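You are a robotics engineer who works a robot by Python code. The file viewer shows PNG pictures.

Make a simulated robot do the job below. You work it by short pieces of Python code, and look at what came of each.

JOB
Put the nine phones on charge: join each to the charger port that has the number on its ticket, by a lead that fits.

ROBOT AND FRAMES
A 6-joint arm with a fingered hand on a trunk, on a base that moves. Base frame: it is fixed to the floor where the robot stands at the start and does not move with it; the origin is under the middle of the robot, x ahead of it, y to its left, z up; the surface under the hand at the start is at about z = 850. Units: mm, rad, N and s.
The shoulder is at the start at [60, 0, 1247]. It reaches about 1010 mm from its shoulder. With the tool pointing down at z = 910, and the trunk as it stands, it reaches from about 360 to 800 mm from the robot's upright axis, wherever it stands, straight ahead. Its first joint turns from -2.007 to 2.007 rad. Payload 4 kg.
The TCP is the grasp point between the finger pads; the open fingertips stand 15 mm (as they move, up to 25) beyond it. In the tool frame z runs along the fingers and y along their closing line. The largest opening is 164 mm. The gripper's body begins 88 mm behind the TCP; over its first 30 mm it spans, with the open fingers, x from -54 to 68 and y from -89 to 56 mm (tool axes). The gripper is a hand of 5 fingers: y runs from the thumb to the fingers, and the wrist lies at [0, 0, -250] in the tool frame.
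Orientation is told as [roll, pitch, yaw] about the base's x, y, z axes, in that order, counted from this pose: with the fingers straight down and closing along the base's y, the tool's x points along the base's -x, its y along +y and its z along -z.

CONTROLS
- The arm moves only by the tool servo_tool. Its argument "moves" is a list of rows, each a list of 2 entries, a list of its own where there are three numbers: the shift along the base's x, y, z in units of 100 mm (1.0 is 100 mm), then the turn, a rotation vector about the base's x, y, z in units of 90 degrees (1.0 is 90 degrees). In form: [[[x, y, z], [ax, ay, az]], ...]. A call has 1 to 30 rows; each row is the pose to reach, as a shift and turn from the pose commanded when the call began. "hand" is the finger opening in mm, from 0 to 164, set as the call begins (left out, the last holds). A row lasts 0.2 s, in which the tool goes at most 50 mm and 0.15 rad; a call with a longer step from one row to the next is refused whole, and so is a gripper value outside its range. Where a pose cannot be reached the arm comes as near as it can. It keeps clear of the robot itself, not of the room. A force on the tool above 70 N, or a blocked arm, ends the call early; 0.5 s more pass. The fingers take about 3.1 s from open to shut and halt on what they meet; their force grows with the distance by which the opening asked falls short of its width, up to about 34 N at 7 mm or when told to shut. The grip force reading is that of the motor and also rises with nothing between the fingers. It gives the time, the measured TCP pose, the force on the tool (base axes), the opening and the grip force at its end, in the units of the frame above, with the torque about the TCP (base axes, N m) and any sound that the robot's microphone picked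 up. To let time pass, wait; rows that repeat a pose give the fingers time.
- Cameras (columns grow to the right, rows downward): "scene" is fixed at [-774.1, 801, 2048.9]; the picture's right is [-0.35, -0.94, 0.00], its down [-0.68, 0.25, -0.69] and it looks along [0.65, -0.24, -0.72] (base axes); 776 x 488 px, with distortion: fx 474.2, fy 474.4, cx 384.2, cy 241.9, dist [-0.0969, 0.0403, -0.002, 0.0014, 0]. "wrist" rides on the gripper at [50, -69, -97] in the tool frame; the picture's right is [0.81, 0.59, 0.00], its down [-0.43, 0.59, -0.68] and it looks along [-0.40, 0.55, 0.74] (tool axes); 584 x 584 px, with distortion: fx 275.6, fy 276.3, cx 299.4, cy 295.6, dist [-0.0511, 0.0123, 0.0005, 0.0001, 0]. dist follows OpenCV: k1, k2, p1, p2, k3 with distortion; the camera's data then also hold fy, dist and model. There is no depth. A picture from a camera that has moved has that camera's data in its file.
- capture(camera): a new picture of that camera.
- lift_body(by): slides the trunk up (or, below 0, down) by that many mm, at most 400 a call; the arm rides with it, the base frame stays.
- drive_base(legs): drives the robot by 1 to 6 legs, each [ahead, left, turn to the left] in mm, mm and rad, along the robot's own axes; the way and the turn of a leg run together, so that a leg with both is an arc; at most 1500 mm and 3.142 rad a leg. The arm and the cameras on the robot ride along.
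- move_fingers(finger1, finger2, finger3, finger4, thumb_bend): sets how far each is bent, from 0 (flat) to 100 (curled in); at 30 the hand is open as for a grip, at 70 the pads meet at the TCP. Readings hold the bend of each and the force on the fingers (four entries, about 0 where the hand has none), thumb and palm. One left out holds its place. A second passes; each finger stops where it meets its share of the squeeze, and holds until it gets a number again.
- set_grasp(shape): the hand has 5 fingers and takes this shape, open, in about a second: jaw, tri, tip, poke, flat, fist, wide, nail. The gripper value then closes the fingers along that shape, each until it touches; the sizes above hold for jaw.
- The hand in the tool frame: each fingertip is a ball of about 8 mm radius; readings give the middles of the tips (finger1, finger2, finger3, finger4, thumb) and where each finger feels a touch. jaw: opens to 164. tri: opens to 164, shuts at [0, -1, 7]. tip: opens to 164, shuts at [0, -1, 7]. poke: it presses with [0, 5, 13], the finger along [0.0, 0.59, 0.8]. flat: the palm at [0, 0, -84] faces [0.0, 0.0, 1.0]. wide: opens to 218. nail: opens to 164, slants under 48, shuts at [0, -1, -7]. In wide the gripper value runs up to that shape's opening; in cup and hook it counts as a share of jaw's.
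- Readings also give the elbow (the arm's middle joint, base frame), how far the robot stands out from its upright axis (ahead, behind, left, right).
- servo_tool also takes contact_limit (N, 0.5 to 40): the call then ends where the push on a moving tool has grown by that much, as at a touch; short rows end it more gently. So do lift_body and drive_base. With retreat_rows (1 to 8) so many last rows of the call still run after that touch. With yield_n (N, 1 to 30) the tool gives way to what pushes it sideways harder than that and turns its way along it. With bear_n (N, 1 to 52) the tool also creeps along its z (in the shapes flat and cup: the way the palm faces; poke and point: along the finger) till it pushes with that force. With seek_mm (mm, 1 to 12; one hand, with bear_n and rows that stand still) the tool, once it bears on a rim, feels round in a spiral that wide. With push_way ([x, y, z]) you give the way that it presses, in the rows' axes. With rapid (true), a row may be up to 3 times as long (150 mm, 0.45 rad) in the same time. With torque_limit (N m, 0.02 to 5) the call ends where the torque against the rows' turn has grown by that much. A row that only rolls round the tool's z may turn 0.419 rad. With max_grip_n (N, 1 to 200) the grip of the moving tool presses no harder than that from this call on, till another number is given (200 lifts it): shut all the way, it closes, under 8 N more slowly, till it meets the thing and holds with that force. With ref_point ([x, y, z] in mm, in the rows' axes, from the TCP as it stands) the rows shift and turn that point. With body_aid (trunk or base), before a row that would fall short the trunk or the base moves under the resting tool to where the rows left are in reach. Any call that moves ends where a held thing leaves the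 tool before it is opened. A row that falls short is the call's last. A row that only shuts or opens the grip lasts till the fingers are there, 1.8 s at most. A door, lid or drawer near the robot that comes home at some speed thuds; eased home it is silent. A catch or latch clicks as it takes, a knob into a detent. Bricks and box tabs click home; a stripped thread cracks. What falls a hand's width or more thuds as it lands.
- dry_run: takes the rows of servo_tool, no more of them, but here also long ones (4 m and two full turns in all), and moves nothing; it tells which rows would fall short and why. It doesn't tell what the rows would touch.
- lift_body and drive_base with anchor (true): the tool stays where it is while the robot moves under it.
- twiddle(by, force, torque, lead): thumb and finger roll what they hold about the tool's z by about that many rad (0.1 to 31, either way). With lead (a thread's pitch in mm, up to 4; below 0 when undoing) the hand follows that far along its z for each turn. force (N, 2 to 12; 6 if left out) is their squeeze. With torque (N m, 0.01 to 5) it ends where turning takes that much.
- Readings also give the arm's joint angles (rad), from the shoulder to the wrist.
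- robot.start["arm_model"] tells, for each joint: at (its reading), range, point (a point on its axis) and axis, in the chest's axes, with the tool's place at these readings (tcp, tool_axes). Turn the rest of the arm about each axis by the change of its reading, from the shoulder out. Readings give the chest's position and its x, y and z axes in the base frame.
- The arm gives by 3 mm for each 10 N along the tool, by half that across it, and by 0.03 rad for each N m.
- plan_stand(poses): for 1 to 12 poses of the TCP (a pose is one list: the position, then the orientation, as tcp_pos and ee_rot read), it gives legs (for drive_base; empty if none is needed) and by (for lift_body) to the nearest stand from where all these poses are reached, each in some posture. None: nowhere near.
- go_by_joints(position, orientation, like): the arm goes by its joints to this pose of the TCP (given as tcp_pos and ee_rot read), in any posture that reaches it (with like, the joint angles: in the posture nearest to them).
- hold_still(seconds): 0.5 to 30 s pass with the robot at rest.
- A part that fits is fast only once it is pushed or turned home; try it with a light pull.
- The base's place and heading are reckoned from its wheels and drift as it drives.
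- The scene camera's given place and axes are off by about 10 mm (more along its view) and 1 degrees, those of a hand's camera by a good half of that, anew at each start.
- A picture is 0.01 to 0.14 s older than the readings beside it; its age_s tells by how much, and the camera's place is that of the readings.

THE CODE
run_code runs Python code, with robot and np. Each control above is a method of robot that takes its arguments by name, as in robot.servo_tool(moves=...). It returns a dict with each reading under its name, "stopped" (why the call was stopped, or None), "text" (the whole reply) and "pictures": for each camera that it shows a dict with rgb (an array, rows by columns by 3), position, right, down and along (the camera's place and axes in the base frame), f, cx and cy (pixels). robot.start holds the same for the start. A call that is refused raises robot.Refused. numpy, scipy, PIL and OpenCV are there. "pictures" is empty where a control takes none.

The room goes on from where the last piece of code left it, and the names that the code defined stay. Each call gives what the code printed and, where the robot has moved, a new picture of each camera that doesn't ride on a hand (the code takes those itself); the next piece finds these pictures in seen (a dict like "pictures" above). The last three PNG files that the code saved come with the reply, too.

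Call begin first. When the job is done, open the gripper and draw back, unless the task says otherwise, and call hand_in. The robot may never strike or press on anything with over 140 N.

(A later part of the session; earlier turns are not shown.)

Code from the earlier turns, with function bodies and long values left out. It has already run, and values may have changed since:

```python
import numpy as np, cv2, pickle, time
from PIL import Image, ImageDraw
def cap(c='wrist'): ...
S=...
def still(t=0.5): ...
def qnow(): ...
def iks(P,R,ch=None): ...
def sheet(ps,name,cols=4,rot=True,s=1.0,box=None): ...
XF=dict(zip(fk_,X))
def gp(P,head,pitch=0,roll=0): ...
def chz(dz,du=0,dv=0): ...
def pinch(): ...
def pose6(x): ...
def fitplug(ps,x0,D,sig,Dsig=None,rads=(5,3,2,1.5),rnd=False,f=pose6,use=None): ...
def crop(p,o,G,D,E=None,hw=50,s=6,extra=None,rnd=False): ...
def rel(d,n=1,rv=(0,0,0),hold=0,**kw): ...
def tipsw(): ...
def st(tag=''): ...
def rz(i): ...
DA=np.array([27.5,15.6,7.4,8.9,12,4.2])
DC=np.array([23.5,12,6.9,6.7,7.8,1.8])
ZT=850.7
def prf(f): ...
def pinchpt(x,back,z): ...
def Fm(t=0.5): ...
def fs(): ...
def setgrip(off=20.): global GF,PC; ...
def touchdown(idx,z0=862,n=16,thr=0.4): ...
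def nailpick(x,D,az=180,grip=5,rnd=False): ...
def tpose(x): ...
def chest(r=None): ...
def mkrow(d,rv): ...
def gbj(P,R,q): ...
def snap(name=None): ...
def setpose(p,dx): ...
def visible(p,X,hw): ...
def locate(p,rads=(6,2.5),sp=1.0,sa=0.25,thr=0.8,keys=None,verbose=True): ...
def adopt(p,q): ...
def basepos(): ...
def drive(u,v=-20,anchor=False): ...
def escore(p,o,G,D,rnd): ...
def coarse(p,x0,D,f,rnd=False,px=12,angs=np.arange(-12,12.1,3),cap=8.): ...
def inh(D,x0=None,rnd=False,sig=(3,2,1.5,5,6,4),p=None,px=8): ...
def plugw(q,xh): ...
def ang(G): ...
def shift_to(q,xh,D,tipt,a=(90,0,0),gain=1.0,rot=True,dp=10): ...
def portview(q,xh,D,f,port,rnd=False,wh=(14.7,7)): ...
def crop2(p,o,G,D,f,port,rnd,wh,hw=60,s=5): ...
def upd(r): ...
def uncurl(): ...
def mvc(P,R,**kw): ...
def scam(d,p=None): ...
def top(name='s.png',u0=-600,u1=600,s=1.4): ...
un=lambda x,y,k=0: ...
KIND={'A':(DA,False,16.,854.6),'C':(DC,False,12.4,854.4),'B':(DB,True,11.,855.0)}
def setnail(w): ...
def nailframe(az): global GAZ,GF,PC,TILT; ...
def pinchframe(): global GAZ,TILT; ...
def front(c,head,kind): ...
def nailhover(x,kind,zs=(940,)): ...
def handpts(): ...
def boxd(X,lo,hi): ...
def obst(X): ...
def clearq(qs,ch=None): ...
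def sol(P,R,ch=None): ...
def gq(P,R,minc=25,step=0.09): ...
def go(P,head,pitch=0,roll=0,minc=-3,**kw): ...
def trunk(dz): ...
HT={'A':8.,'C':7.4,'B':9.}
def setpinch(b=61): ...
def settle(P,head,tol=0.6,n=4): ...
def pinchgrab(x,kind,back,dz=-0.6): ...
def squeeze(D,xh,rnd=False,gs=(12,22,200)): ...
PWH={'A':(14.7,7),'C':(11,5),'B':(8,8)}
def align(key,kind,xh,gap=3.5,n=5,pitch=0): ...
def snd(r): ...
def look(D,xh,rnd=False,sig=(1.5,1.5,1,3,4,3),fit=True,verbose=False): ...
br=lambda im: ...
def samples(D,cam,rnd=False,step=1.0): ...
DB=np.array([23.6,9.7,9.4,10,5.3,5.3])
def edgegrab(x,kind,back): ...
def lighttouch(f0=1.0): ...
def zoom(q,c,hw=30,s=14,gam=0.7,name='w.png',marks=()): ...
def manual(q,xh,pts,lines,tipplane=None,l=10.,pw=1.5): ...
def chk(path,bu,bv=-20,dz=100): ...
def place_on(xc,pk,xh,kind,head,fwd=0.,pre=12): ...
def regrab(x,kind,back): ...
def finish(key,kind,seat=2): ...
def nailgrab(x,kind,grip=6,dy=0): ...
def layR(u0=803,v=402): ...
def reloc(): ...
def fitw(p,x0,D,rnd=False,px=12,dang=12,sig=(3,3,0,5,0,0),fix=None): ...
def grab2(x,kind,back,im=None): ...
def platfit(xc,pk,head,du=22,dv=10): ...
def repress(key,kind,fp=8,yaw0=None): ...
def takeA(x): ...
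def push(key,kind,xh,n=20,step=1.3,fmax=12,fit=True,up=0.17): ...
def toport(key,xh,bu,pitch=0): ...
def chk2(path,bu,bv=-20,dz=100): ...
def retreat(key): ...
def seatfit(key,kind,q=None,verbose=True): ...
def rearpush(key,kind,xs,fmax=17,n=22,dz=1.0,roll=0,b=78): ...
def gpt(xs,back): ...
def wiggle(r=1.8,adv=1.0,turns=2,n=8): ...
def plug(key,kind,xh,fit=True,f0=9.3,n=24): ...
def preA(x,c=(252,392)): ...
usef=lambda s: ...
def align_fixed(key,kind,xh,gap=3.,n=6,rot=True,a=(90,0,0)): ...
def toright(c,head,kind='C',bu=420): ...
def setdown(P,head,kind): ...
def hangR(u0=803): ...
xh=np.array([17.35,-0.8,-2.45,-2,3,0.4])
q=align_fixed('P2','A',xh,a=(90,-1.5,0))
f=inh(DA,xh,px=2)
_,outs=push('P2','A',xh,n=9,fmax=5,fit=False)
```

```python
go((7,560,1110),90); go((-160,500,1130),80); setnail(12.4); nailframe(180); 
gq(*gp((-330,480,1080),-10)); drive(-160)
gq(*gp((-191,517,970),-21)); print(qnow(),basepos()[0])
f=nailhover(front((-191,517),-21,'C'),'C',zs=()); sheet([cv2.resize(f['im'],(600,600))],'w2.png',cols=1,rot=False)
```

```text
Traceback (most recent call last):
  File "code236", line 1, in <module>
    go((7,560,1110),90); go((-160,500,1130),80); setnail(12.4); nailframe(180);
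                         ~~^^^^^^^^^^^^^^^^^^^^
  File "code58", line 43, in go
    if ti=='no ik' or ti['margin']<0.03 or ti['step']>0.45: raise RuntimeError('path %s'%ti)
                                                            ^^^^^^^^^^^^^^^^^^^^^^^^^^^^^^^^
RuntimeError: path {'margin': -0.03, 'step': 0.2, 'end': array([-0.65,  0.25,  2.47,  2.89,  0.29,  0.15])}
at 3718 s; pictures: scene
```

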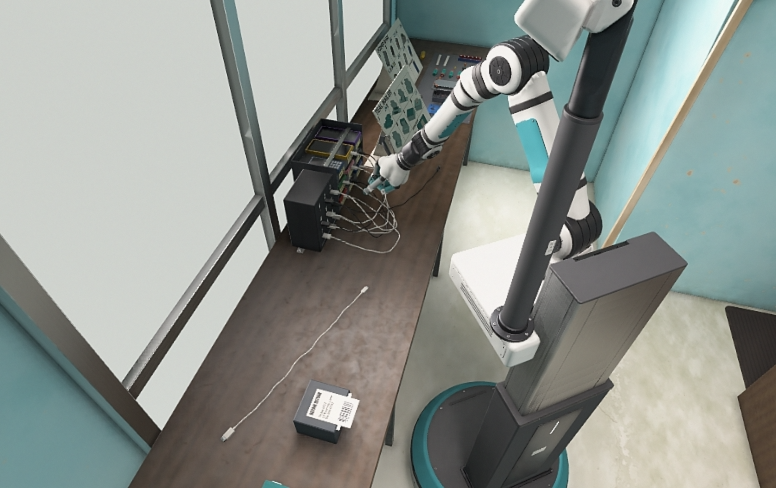

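```python
go((-20,520,1130),100); setnail(12.4); nailframe(180)
gq(*gp((-330,480,1080),-10)); drive(-160)
gq(*gp((-191,517,970),-21)); print(qnow(),basepos()[0])
f=nailhover(front((-191,517),-21,'C'),'C',zs=()); sheet([cv2.resize(f['im'],(600,600))],'w2.png',cols=1,rot=False)
```

```text
base (array([-158.43,  -20.62,    0.  ]), np.float64(-0.0007399023874965216)) None
[-1.1   0.83  1.84  0.    0.47  0.52] [-158.43  -20.62    0.  ]
fit [-188.9   516.95  854.4   -20.92    0.      0.  ] n 43 med 0.12 sc 0.50
at 3747 s; pictures: scene, w2.png
```

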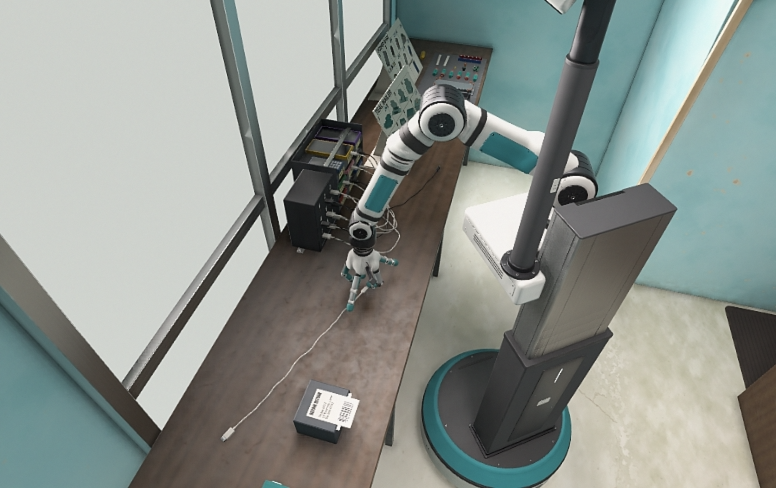

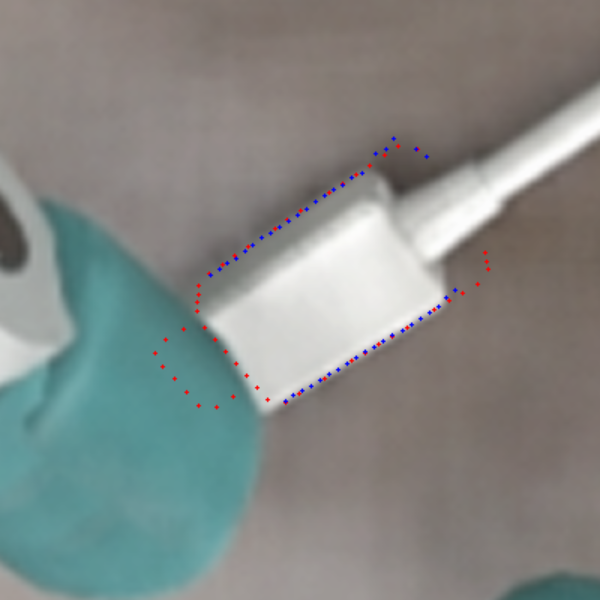

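```python
x=f['x'].copy(); x[:2]+=5*np.array([np.cos(np.radians(-21)),np.sin(np.radians(-21))])
f=platfit(x,'C',-21,du=18,dv=4); sheet([cv2.resize(f['im'],(600,600))],'w2.png',cols=1,rot=False)
```

```text
fit [-183.43  515.54  854.4   -20.91    0.      0.  ] n 76 med 0.17 sc 0.92
at 3748 s; pictures: scene, w2.png
```

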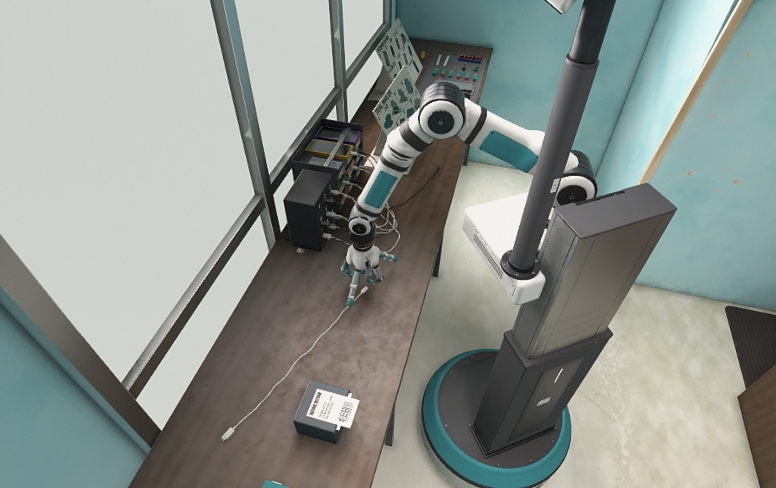

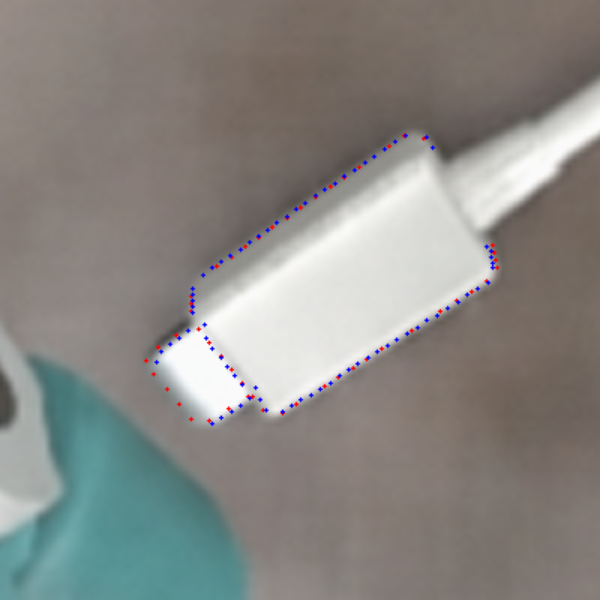

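```python
xh,ims=nailgrab(f['x'],'C',grip=8); xhC=xh.copy()
if min(S.r['finger forces'][1],S.r['finger forces'][2])>1:
    go((-205,520,1050),-15,dp=14); upd(robot.lift_body(by=float(1246+205-S.r['chest position'][2])))
    go((-240,515,1330),-10,dp=14); go((-260,490,1467),0,dp=14); go((-300,420,1467),0,dp=10); still(2); print(pinch(),qnow(),S.r['finger forces'])
top('s.png',-800,400,1.3)
```

```text
fit [-184.59  515.67  854.4   -21.53    0.      0.  ] n 35 med 0.07 sc 0.46
f1,f4 [[-313.0, 529.0, 868.0], [-103.0, 446.0, 869.0]]
down [-195.44  519.28  857.  ] [0.1, 0.1, 0.6, 0.1, 0.0, 0.0]
grip 12.7 [2.3, 3.8, 4.1, 2.3, 7.5, 0.0]
up 12.6 [0.0, 3.9, 4.0, 0.0, 7.4, 0.1] None
x [10.57 -0.2  -2.77  2.6  -6.19 -1.82] sd [0.41 0.43 0.63 0.83 1.1  2.63] n 29 med 0.26
[-301.06  420.49 1467.6 ] [-1.38  0.03  1.86 -0.01  1.25  0.44] [0.1, 3.7, 3.9, 0.0, 7.7, 0.1]
at 3773 s; pictures: scene, w.png, s.png
```

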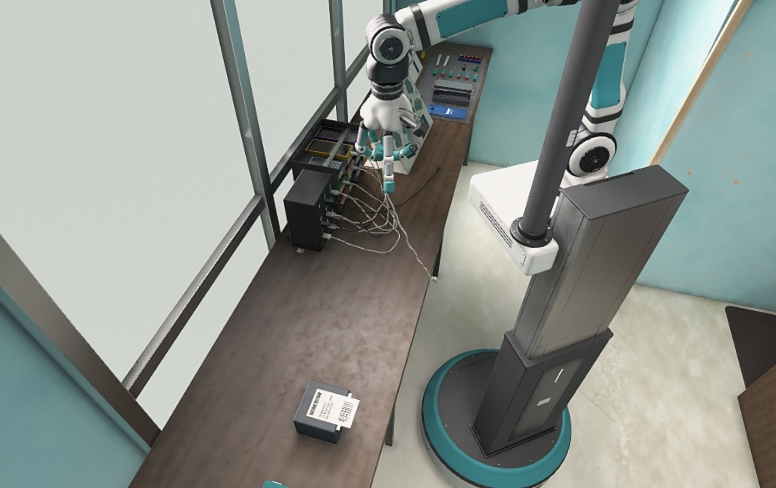

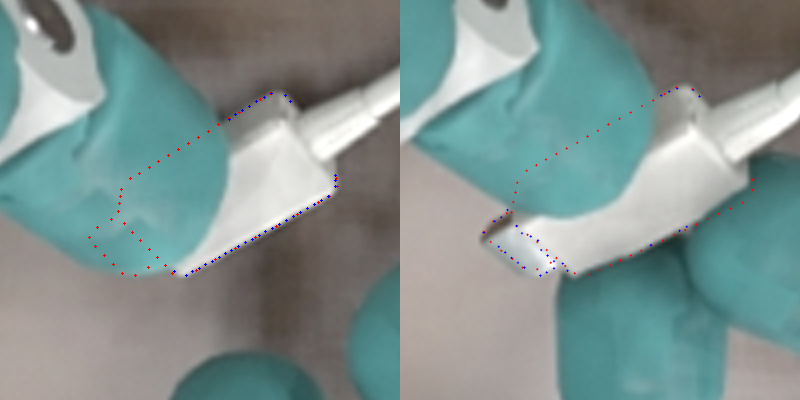

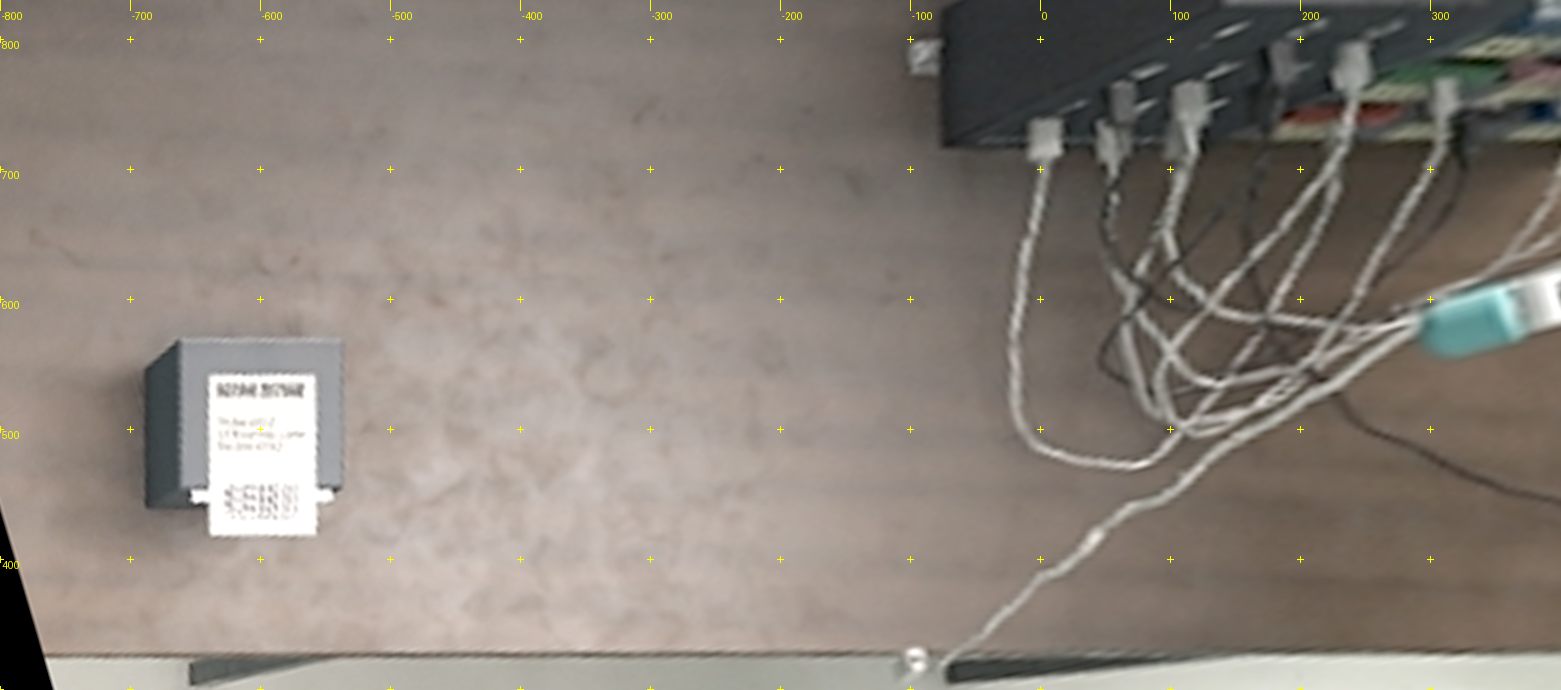

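```python
ims=[]
upd(robot.hold_still(seconds=6))
for k in range(4):
    p=cap('scene'); ims.append(cv2.resize(p['rgb'][150:400,280:480],(400,500))); upd(robot.hold_still(seconds=0.5))
sheet(ims,'w.png',cols=4,rot=False); print(S.r['finger forces'])
```

```text
[0.1, 3.8, 4.0, 0.0, 7.7, 0.0]
at 3785 s; pictures: scene, w.png
```

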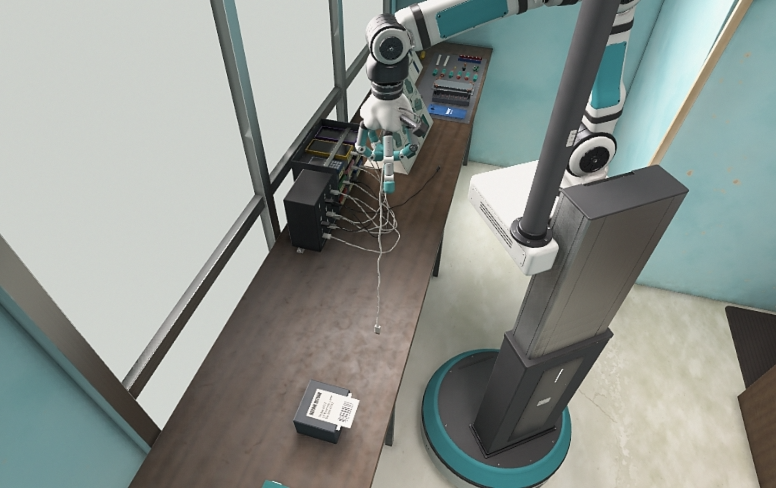

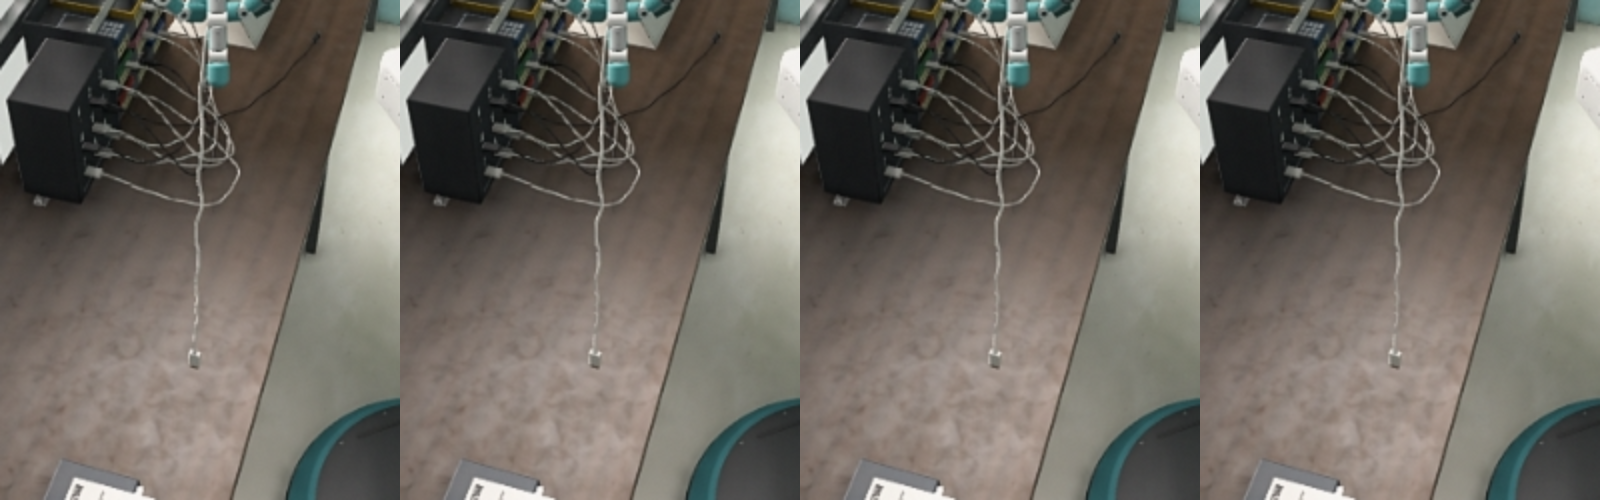

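```python
u0=-300
for P in [(u0+2,418,1425),(u0+55,415,1335),(u0+170,410,1195),(u0+330,405,1030),(u0+440,402,950),(u0+510,402,925)]: go(P,0,dp=14)
trunk(100); print(pinch(),qnow(),S.r['finger forces'])
drive(100); print(pinch(),S.r['finger forces'])
top('s.png',-300,900,1.3)
```

```text
[211.19 400.23 925.82] [-0.25  0.93  1.8  -0.02  0.41 -0.69] [0.0, 3.6, 3.7, 0.0, 7.3, 0.0]
base (array([ 95.56, -17.7 ,   0.  ]), np.float64(-0.0037399023874965243)) None
[469.9  402.39 925.82] [0.1, 3.6, 3.7, 0.0, 7.4, 0.0]
at 3805 s; pictures: scene, s.png
```

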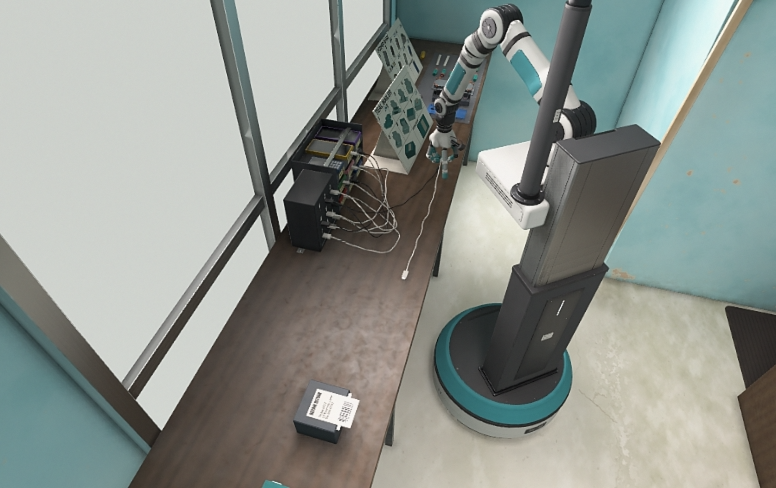

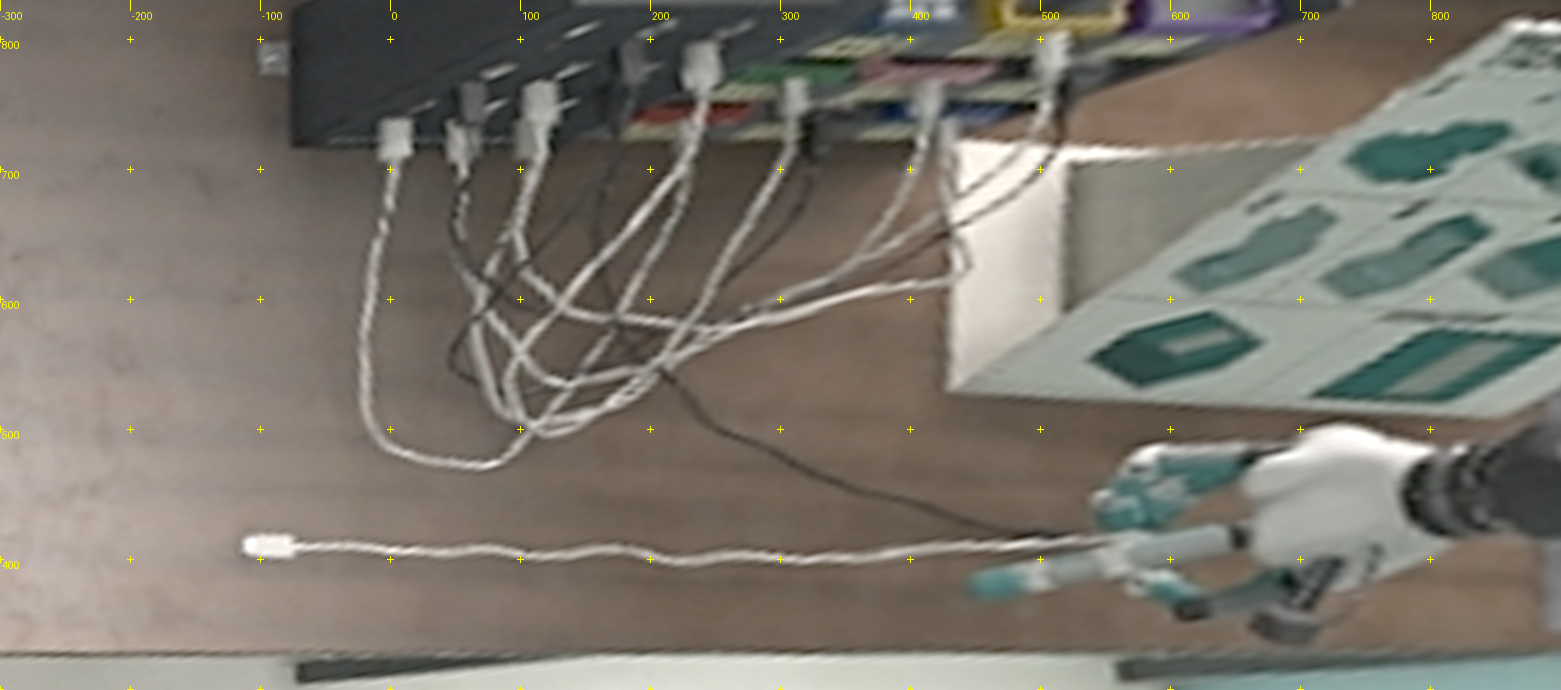

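```python
xc=front((503,415),-8,'B'); c=pinchpt(xc,11.8,900)
go(c+[20,6,8],0); print(clearq([qnow()])); still(); p=snap()
f1=fitw(p,xc,DB,True,px=20,dang=12); f0=inh(DC,[11,0.3,-2.8,0,0,0],px=4)
sheet([cv2.resize(i,(600,600)) for i in (f1['im'],f0['im'])],'w2.png',cols=2,rot=False); Image.fromarray(p['rgb']).save('w.png')
```

```text
{'rack': 256.0, 'sign': 93.0, 'printer': 972.0, 'table': 44.0, 'window': 424.0}
fit [507.28 416.03 855.7   -3.85   0.     0.  ] n 50 med 0.27 sc 0.52
x [10.77  0.8  -3.06  4.47 -5.36  0.27] sd [0.78 0.82 1.14 1.13 1.87 3.18] n 21 med 0.13
at 3806 s; pictures: scene, w2.png, w.png
```

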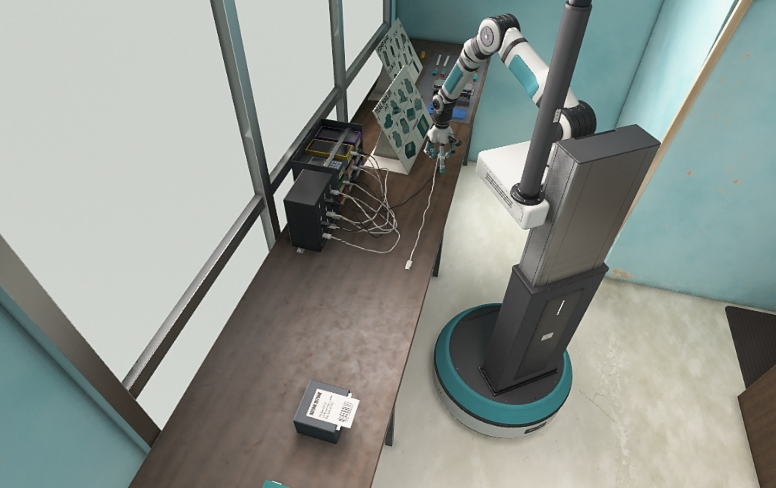

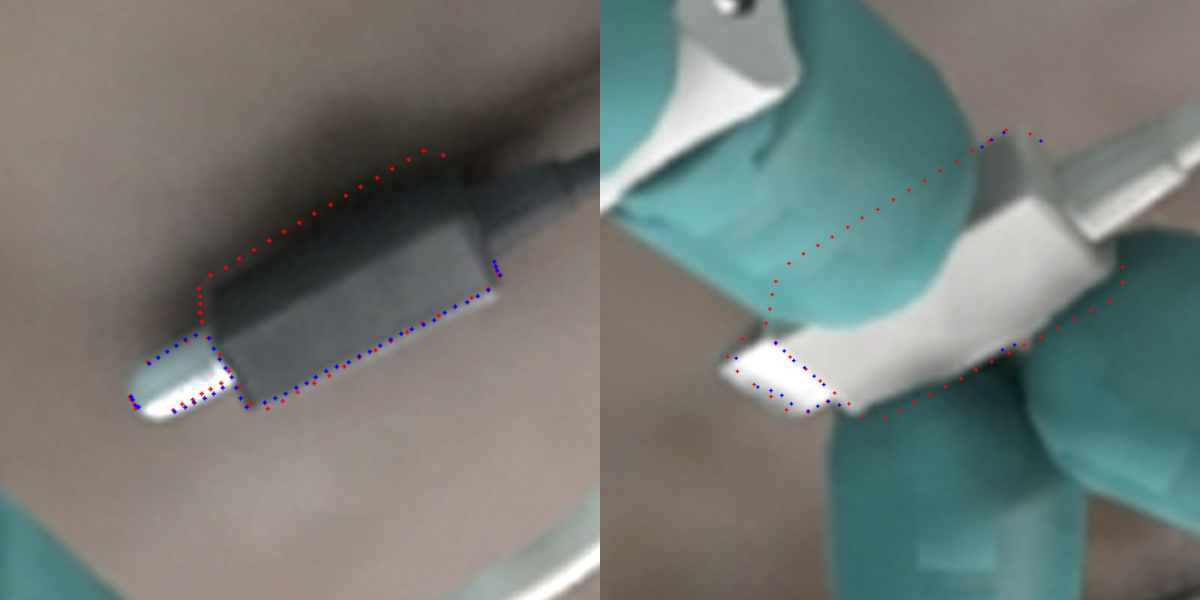

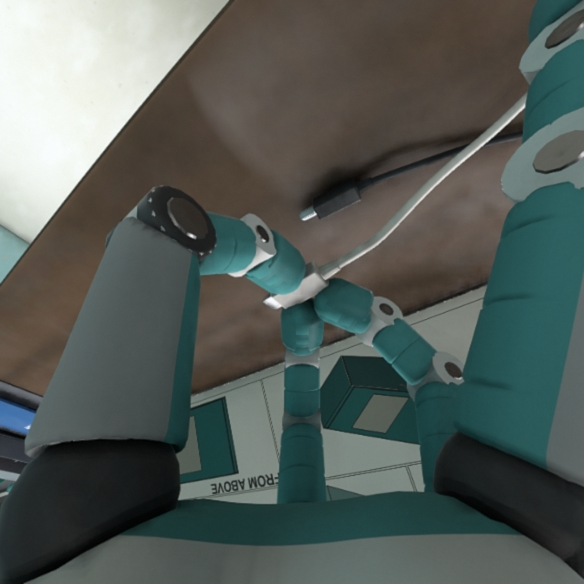

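```python
def place_fix(xc,pk,xh,kind,head,pre=0):
    D,rnd,w,_=KIND[kind]; Dp=KIND[pk][0]
    h=np.radians(head); fw=np.array([np.cos(h),np.sin(h),0]); lf=np.array([-fw[1],fw[0],0])
    zc=ZT+HT[pk]+HT[kind]/2
    c=pinchpt(xc,Dp[0]/2,zc+7.5); o=c+fw*D[0]/2; P=o-fw*xh[0]-lf*xh[1]
    go(P+[0,0,14],head)
    if pre: go(P-fw*pre+[0,0,2],head)
    go(P,head); still(); p0=snap(); e=P-pinch(); e[2]=0; print('err',e)
    if np.linalg.norm(e)>0.7: rel(e,1,hold=1); still(); print('err',(P-pinch())[:2])
    rel((0,0,-8),16,contact_limit=2); print('placed at',pinch(),'want z',zc+2.5,S.r['stopped'] is not None)
    if pinch()[2]>zc+2.5+1.3: rel((0,0,-(pinch()[2]-zc-2.0)),4,contact_limit=2); print('again',pinch())
    rel((0,0,0),1,hold=4,hand=w+12); rel((0,0,25),3); still(); p=snap()
    x=np.array([o[0],o[1],zc,head,0,0]); f=fitw(p,x,D,rnd,px=6,dang=12,sig=(3,3,1,5,3,3)); return f
xB=f1['x'].copy(); xB[1]+=0.7; xB[3]=-4.5
f=place_fix(xB,'B',[11,0.1,-3],'C',-3)
g=platfit(f['x'],'C',-3,du=14,dv=6) if False else None
go(pinchpt(f['x'],11.8,905)+[18,6,0],0); still(); p=snap(); g=fitw(p,f['x'],DC,px=6,dang=9,sig=(3,3,1,5,3,3)); xP=g['x']
sheet([cv2.resize(i,(600,600)) for i in (f['im'],g['im'])],'w.png',cols=2,rot=False)
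```

```text
err [ 0.21 -0.83  0.  ]
err [ 0.51 -0.51]
placed at [496.67 418.24 868.2 ] want z 866.9000000000001 True
fit [507.19 417.76 865.56  -1.52  -2.54   0.23] n 36 med 0.13 sc 0.45
fit [507.58 417.36 865.84  -1.    -5.02   0.87] n 78 med 0.11 sc 0.90
at 3816 s; pictures: scene, w.png
```

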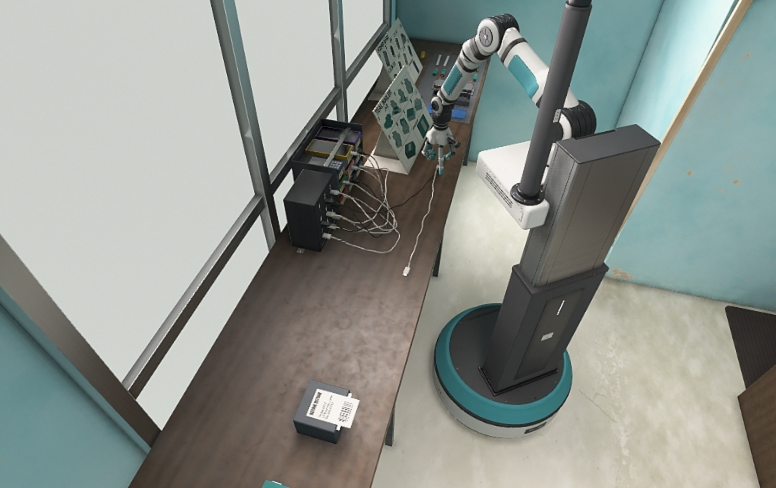

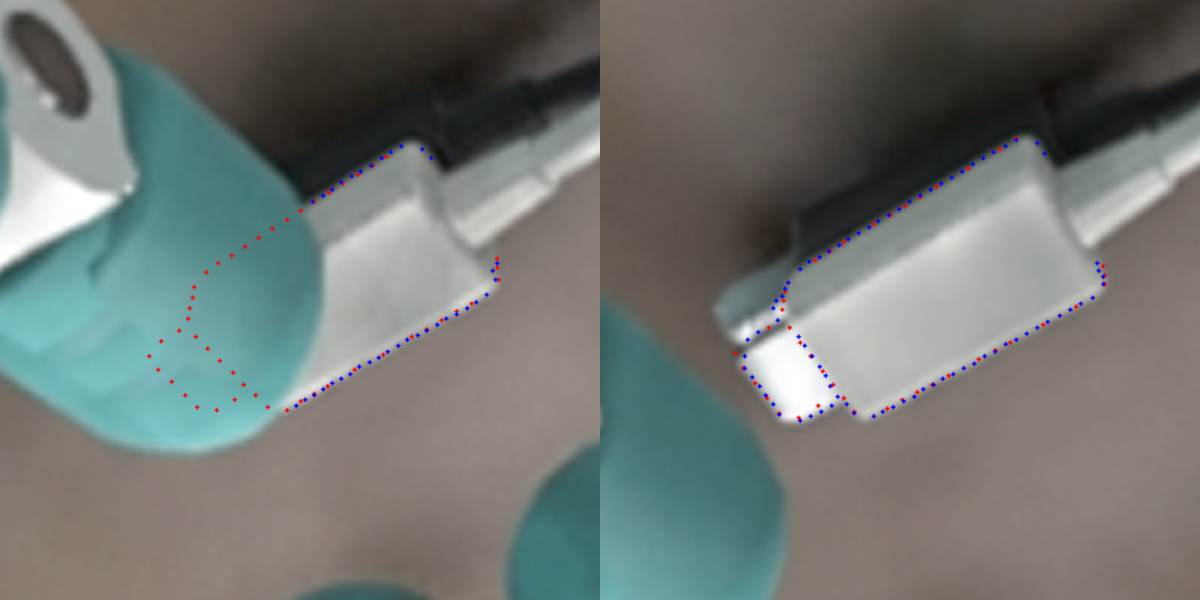

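```python
pA=p
c=pinchpt(xP,11.8,915); go(c+[18,6,0],0)
h=-55; go(c+[22*np.cos(np.radians(h)),22*np.sin(np.radians(h)),0],h); still(); pB=snap()
h=35; go(c+[22*np.cos(np.radians(h)),22*np.sin(np.radians(h)),0],h); still(); pC=snap()
g=fitplug([pA,pB,pC],xP,DC,(3,3,3,5,5,5),rads=(4,3,2,1.5)); prf(g)
sheet([crop(pp,*pose6(g['x']),DC,g['E'][i],hw=50,s=5) for i,pp in enumerate([pA,pB,pC])],'w.png',cols=3,rot=False)
```

```text
x [508.26 417.97 864.74  -2.9    1.45  -6.11] sd [0.07 0.12 0.3  0.51 1.26 1.36] n 202 med 0.32
at 3823 s; pictures: scene, w.png
```

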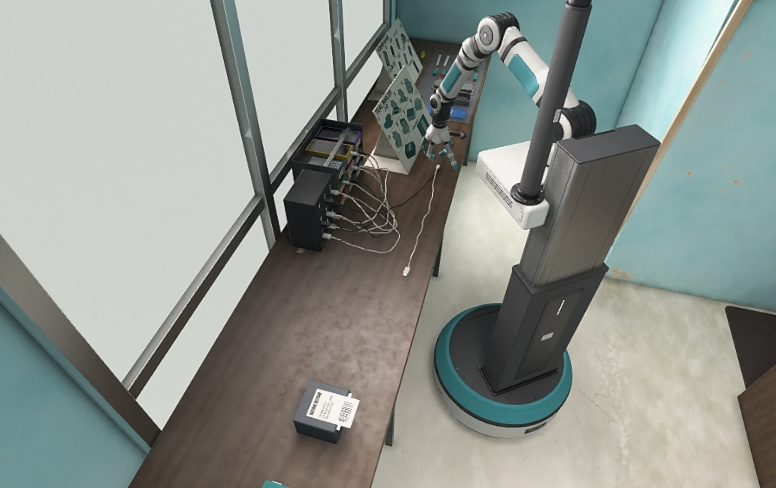

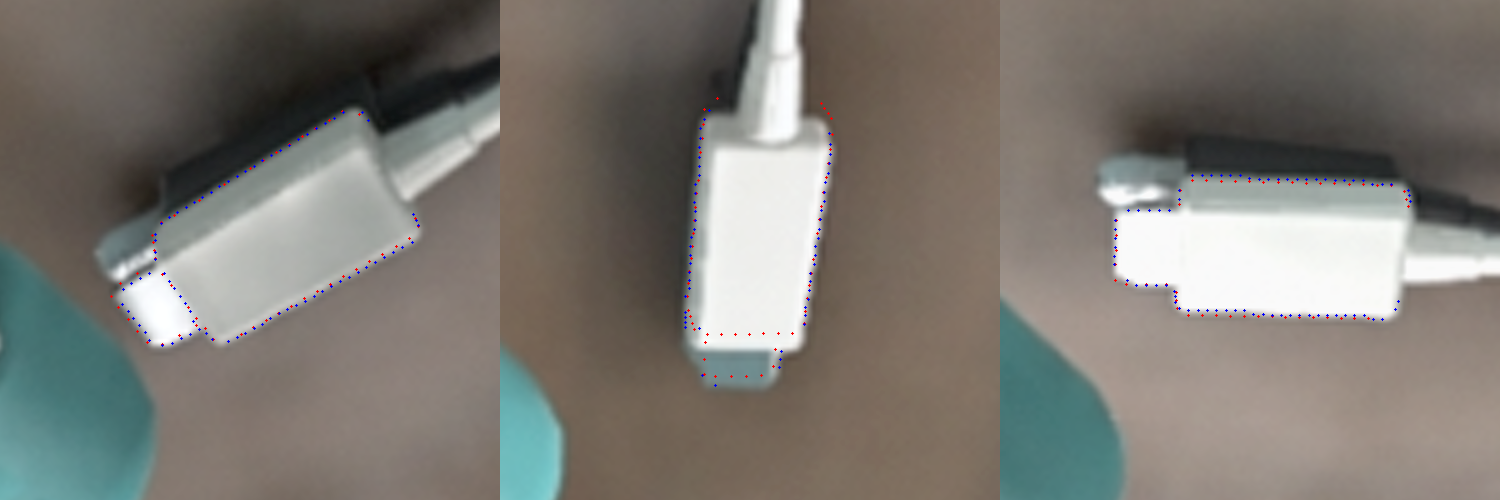

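```python
xP=np.array([508,417.7,864.9,-2,0,0])
rel((0,0,110),4); setpinch(); port=XF['F1']; print(port)
for bu in (470,500,525):
    print(bu,chk([((489,418,950),-2),((489,418,864),-2),((489,418,1000),-2),((380,440,1080),30),((335,540,1090),80),((335,620,1060),90),((340,670,1036),90)],bu))
    for (hd,pt,rl) in [(90,0,0),(88,0,0),(92,0,0),(90,0,-4),(90,0,4),(90,-3,0),(90,3,0)]:
        ch=chz(1346-S.r['chest position'][2],bu-basepos()[0][0],-20-basepos()[0][1])
        out=[]
        for v in (690,698,704):
            P,R=gp((361.6,v,1033),hd,pt,rl); c=[q for q in iks(P,R,ch) if q[4]>0]
            out.append(clearq([c[0]],ch)['sign'] if c else None)
        print('   ',hd,pt,rl,out,np.round(c[0],2) if c else None)
```

```text
[61.0, 80.0, 90.0, 61.0, 100.0]
[ 361.6   714.24 1032.76]
470 ({'margin': 0.31, 'step': 0.09, 'end': array([-1.3 ,  0.81,  1.81, -2.12,  0.27, -0.72])}, 27.0, array([-1.4 ,  0.94,  1.92, -0.85,  0.86, -0.32]), array([-1.3 ,  0.81,  1.81, -2.12,  0.27, -0.72]))
    90 0 0 [9.0, 5.0, 4.0] [-1.24  0.86  1.71 -2.07  0.22 -0.83]
    88 0 0 [11.0, 7.0, 5.0] [-1.26  0.87  1.7  -1.98  0.24 -0.89]
    92 0 0 [8.0, 4.0, 3.0] [-1.23  0.86  1.72 -2.19  0.2  -0.75]
    90 0 -4 [17.0, 14.0, 12.0] [-1.27  0.87  1.69 -1.87  0.27 -1.05]
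    90 0 4 [2.0, -3.0, -5.0] [-1.22  0.86  1.73 -2.38  0.18 -0.5 ]
    90 -3 0 [6.0, 4.0, 3.0] [-1.24  0.86  1.68 -1.7   0.18 -1.2 ]
    90 3 0 [13.0, 8.0, 5.0] [-1.25  0.87  1.74 -2.3   0.28 -0.59]
500 ({'margin': 0.26, 'step': 0.08, 'end': array([-1.36,  0.83,  1.77, -1.96,  0.28, -0.84])}, 27.0, array([-1.46,  0.96,  1.88, -0.78,  0.89, -0.34]), array([-1.36,  0.83,  1.77, -1.96,  0.28, -0.84]))
    90 0 0 [9.0, 5.0, 4.0] [-1.3   0.88  1.67 -1.9   0.24 -0.96]
    88 0 0 [11.0, 6.0, 5.0] [-1.31  0.88  1.67 -1.82  0.26 -1.  ]
    92 0 0 [8.0, 4.0, 3.0] [-1.29  0.88  1.68 -2.    0.22 -0.9 ]
    90 0 -4 [17.0, 14.0, 12.0] [-1.32  0.89  1.66 -1.74  0.29 -1.15]
    90 0 4 [2.0, -3.0, -5.0] [-1.27  0.87  1.69 -2.16  0.19 -0.67]
    90 -3 0 [6.0, 4.0, 3.0] [-1.29  0.88  1.64 -1.55  0.21 -1.31]
    90 3 0 [13.0, 8.0, 5.0] [-1.3   0.88  1.7  -2.15  0.29 -0.71]
525 ({'margin': 0.22, 'step': 0.07, 'end': array([-1.4 ,  0.85,  1.73, -1.84,  0.3 , -0.94])}, 27.0, array([-1.51,  0.97,  1.84, -0.73,  0.92, -0.35]), array([-1.4 ,  0.85,  1.73, -1.84,  0.3 , -0.94]))
    90 0 0 [9.0, 5.0, 4.0] [-1.34  0.9   1.64 -1.77  0.25 -1.06]
    88 0 0 [11.0, 6.0, 5.0] [-1.35  0.9   1.63 -1.7   0.28 -1.09]
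    92 0 0 [8.0, 4.0, 3.0] [-1.33  0.89  1.65 -1.85  0.23 -1.01]
    90 0 -4 [17.0, 14.0, 12.0] [-1.36  0.91  1.62 -1.63  0.31 -1.22]
    90 0 4 [2.0, -3.0, -5.0] [-1.32  0.89  1.66 -1.99  0.2  -0.81]
    90 -3 0 [6.0, 4.0, 3.0] [-1.33  0.9   1.61 -1.44  0.23 -1.39]
    90 3 0 [13.0, 8.0, 5.0] [-1.35  0.9   1.67 -2.02  0.3  -0.8 ]
at 3837 s; pictures: scene
```

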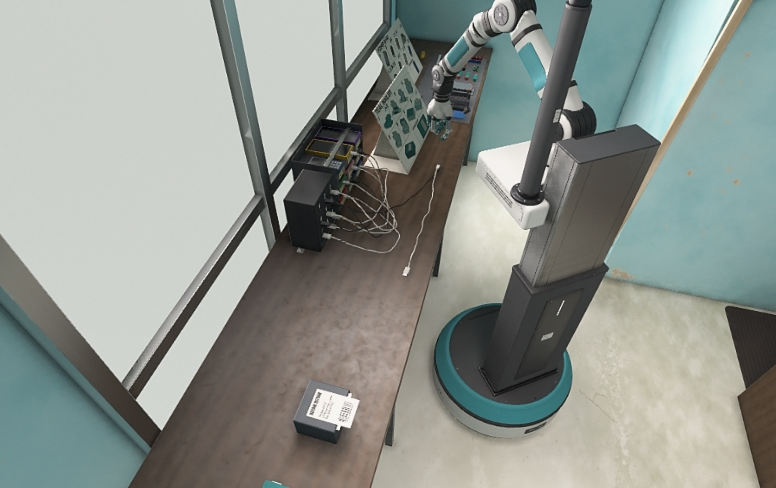

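```python
gq(*gp((380,430,1100),20)); gq(*gp((basepos()[0][0]-200,510,1130),60)); drive(520)
gq(*gp((230,590,1120),85)); reloc(); go((230,620,1110),88); reloc(); go((250,520,1140),80); print(basepos()[0],qnow())
x=xP.copy()
gq(*gp((380,430,1080),10)); gq(*gp(pinchpt(x,19,970),x[3])); print(qnow())
go(pinchpt(x,19,905),x[3]); still(); f=fitw(snap(),x,DC,px=26,dang=6)
sheet([cv2.resize(f['im'],(600,600))],'w.png',cols=1,rot=False)
```

```text
base (array([527.17, -15.95,   0.  ]), np.float64(-0.008739902387496529)) None
no features
loc ['D1', 'D2', 'D3', 'D6', 'D8', 'D9', 'F6', 'T6', 'T3'] d [-7.64 -2.81  0.82] [-0.24 -0.07  0.56] res 1.0
frame corr [11.11 -4.52  0.  ] 9.86
loc ['D1', 'D2', 'D3', 'D6', 'D8', 'D9', 'T6', 'T3'] d [ 0.03 -0.15  0.81] [-0.2  -0.22  0.02] res 1.2
frame corr [11.41 -4.76  0.  ] 9.89
[525.71 -15.8    0.  ] [-1.75  0.51  1.99 -1.26  0.59 -1.09]
[-1.5   0.9   1.9  -0.73  0.92 -0.35]
fit [508.59 419.   864.9   -1.67   0.     0.  ] n 45 med 0.19 sc 0.82
at 3862 s; pictures: scene, w.png
```

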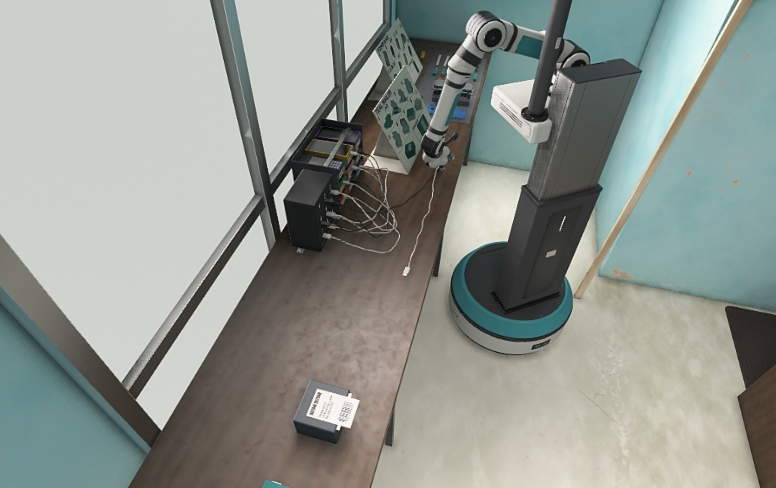

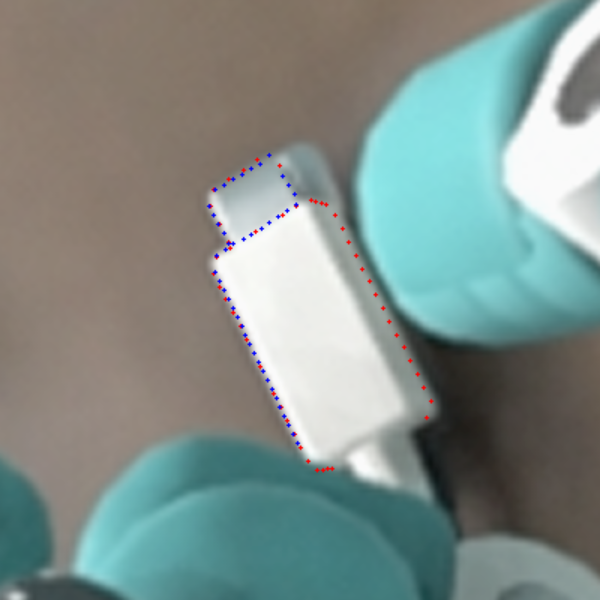

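```python
x=f['x'].copy(); x[2]=865.2
xh=grab2(x,'C',19,f['im'])
```

```text
fit [508.32 418.24 865.2   -2.3    0.     0.  ] n 56 med 0.22 sc 0.60
err [ 0.29 -0.67  0.4 ] [0.0, 0.1, 0.0, 0.1, 0.1, 0.0]
closed pinch [490.31 418.24 865.42] F [0.41 0.18 0.05] ff [2.0, 0.0, 0.1, 1.9, 0.0, 0.0] bend [68.0, 80.0, 90.0, 67.0, 100.0] stop None 
lift pinch [490.59 418.24 874.02] F [-0.33 -0.17 -0.15] ff [1.9, 0.0, 0.0, 1.8, 0.1, 0.0] bend [68.0, 80.0, 90.0, 67.0, 100.0] stop None 
x [17.36 -0.34  0.65  4.63 -4.78  1.64] sd [0.37 0.42 1.01 0.9  1.45 2.52] n 46 med 0.20
[9.4, 0.0, 0.0, 9.5, 0.0, 0.0] [10.58  1.75  5.1 ] [10.9 -2.7  6.2] [[5.7, -0.9, 6.4], None, None, [-6.5, -1.8, 5.8], None]
x [14.44 -1.7   0.59  1.17 -9.1   4.18] sd [0.36 0.39 1.04 0.92 1.22 2.11] n 44 med 0.09
at 3883 s; pictures: scene, w.png
```

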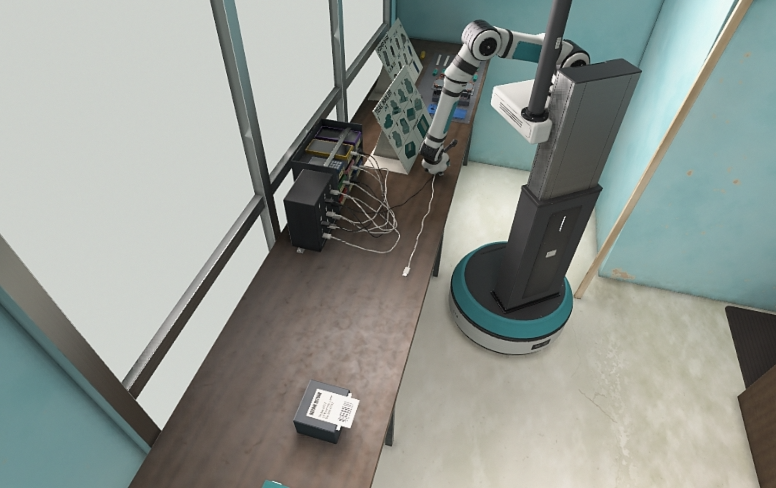

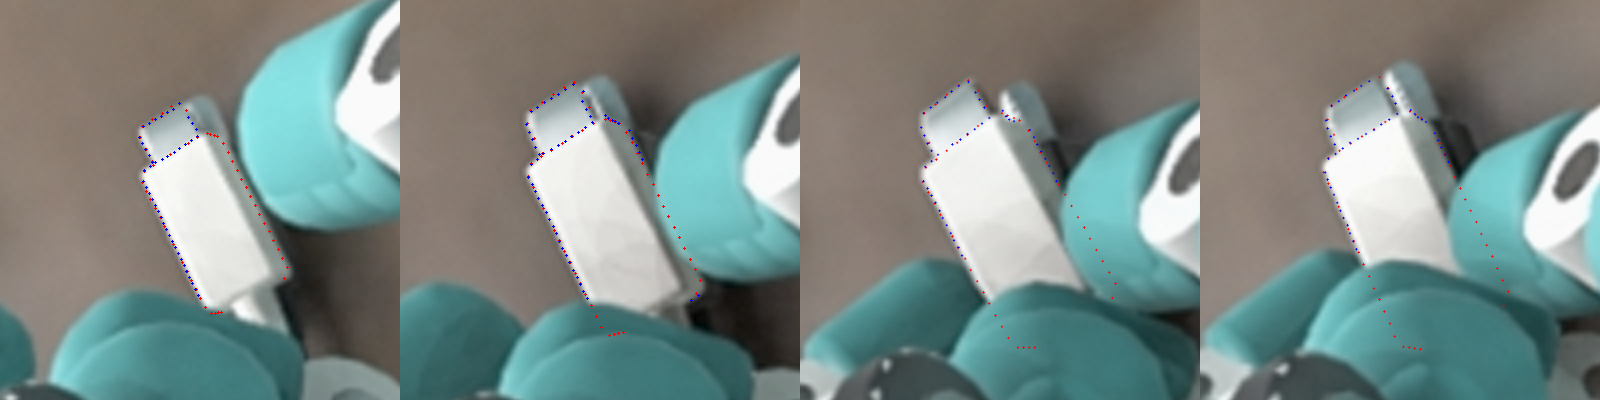

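```python
go((489,418,1000),-2,dp=14); go((380,440,1080),30,dp=14); go((315,540,1090),80,dp=14); go((315,620,1065),90,0,-3,dp=14); reloc(); print(Fm())
go((330,665,1037),90,2,-3); reloc(); f=inh(DC,xh); xh=f['x']; print(clearq([qnow()]),qnow())
p=cap('scene'); Image.fromarray(cv2.resize(p['rgb'][60:220,320:480],(960,960),interpolation=cv2.INTER_CUBIC)).save('s.png')
Image.fromarray(cv2.resize(cap()['rgb'],(900,900),interpolation=cv2.INTER_CUBIC)).save('w.png')
```

```text
loc ['D3', 'D6', 'D9', 'F6', 'T6', 'F1', 'T1', 'T3'] d [-0.47  0.33  0.98] [-0.13 -0.13  0.08] res 0.5
frame corr [11.83 -4.87  0.  ] 9.97
[-0.11 -0.22 -0.4 ]
loc ['D6', 'T6', 'T8', 'F1', 'T1'] d [-0.87 -1.22  1.3 ] [ 0.04 -0.29 -0.01] res 0.7
frame corr [10.81 -6.01  0.  ] 9.96
x [15.19 -1.45 -0.    0.38 -5.11  5.1 ] sd [0.37 0.43 1.06 0.88 1.37 2.23] n 47 med 0.10
{'rack': 45.0, 'sign': 46.0, 'printer': 850.0, 'table': 176.0, 'window': 231.0} [-1.44  0.84  1.76 -1.87  0.38 -0.9 ]
at 3895 s; pictures: scene, s.png, w.png
```

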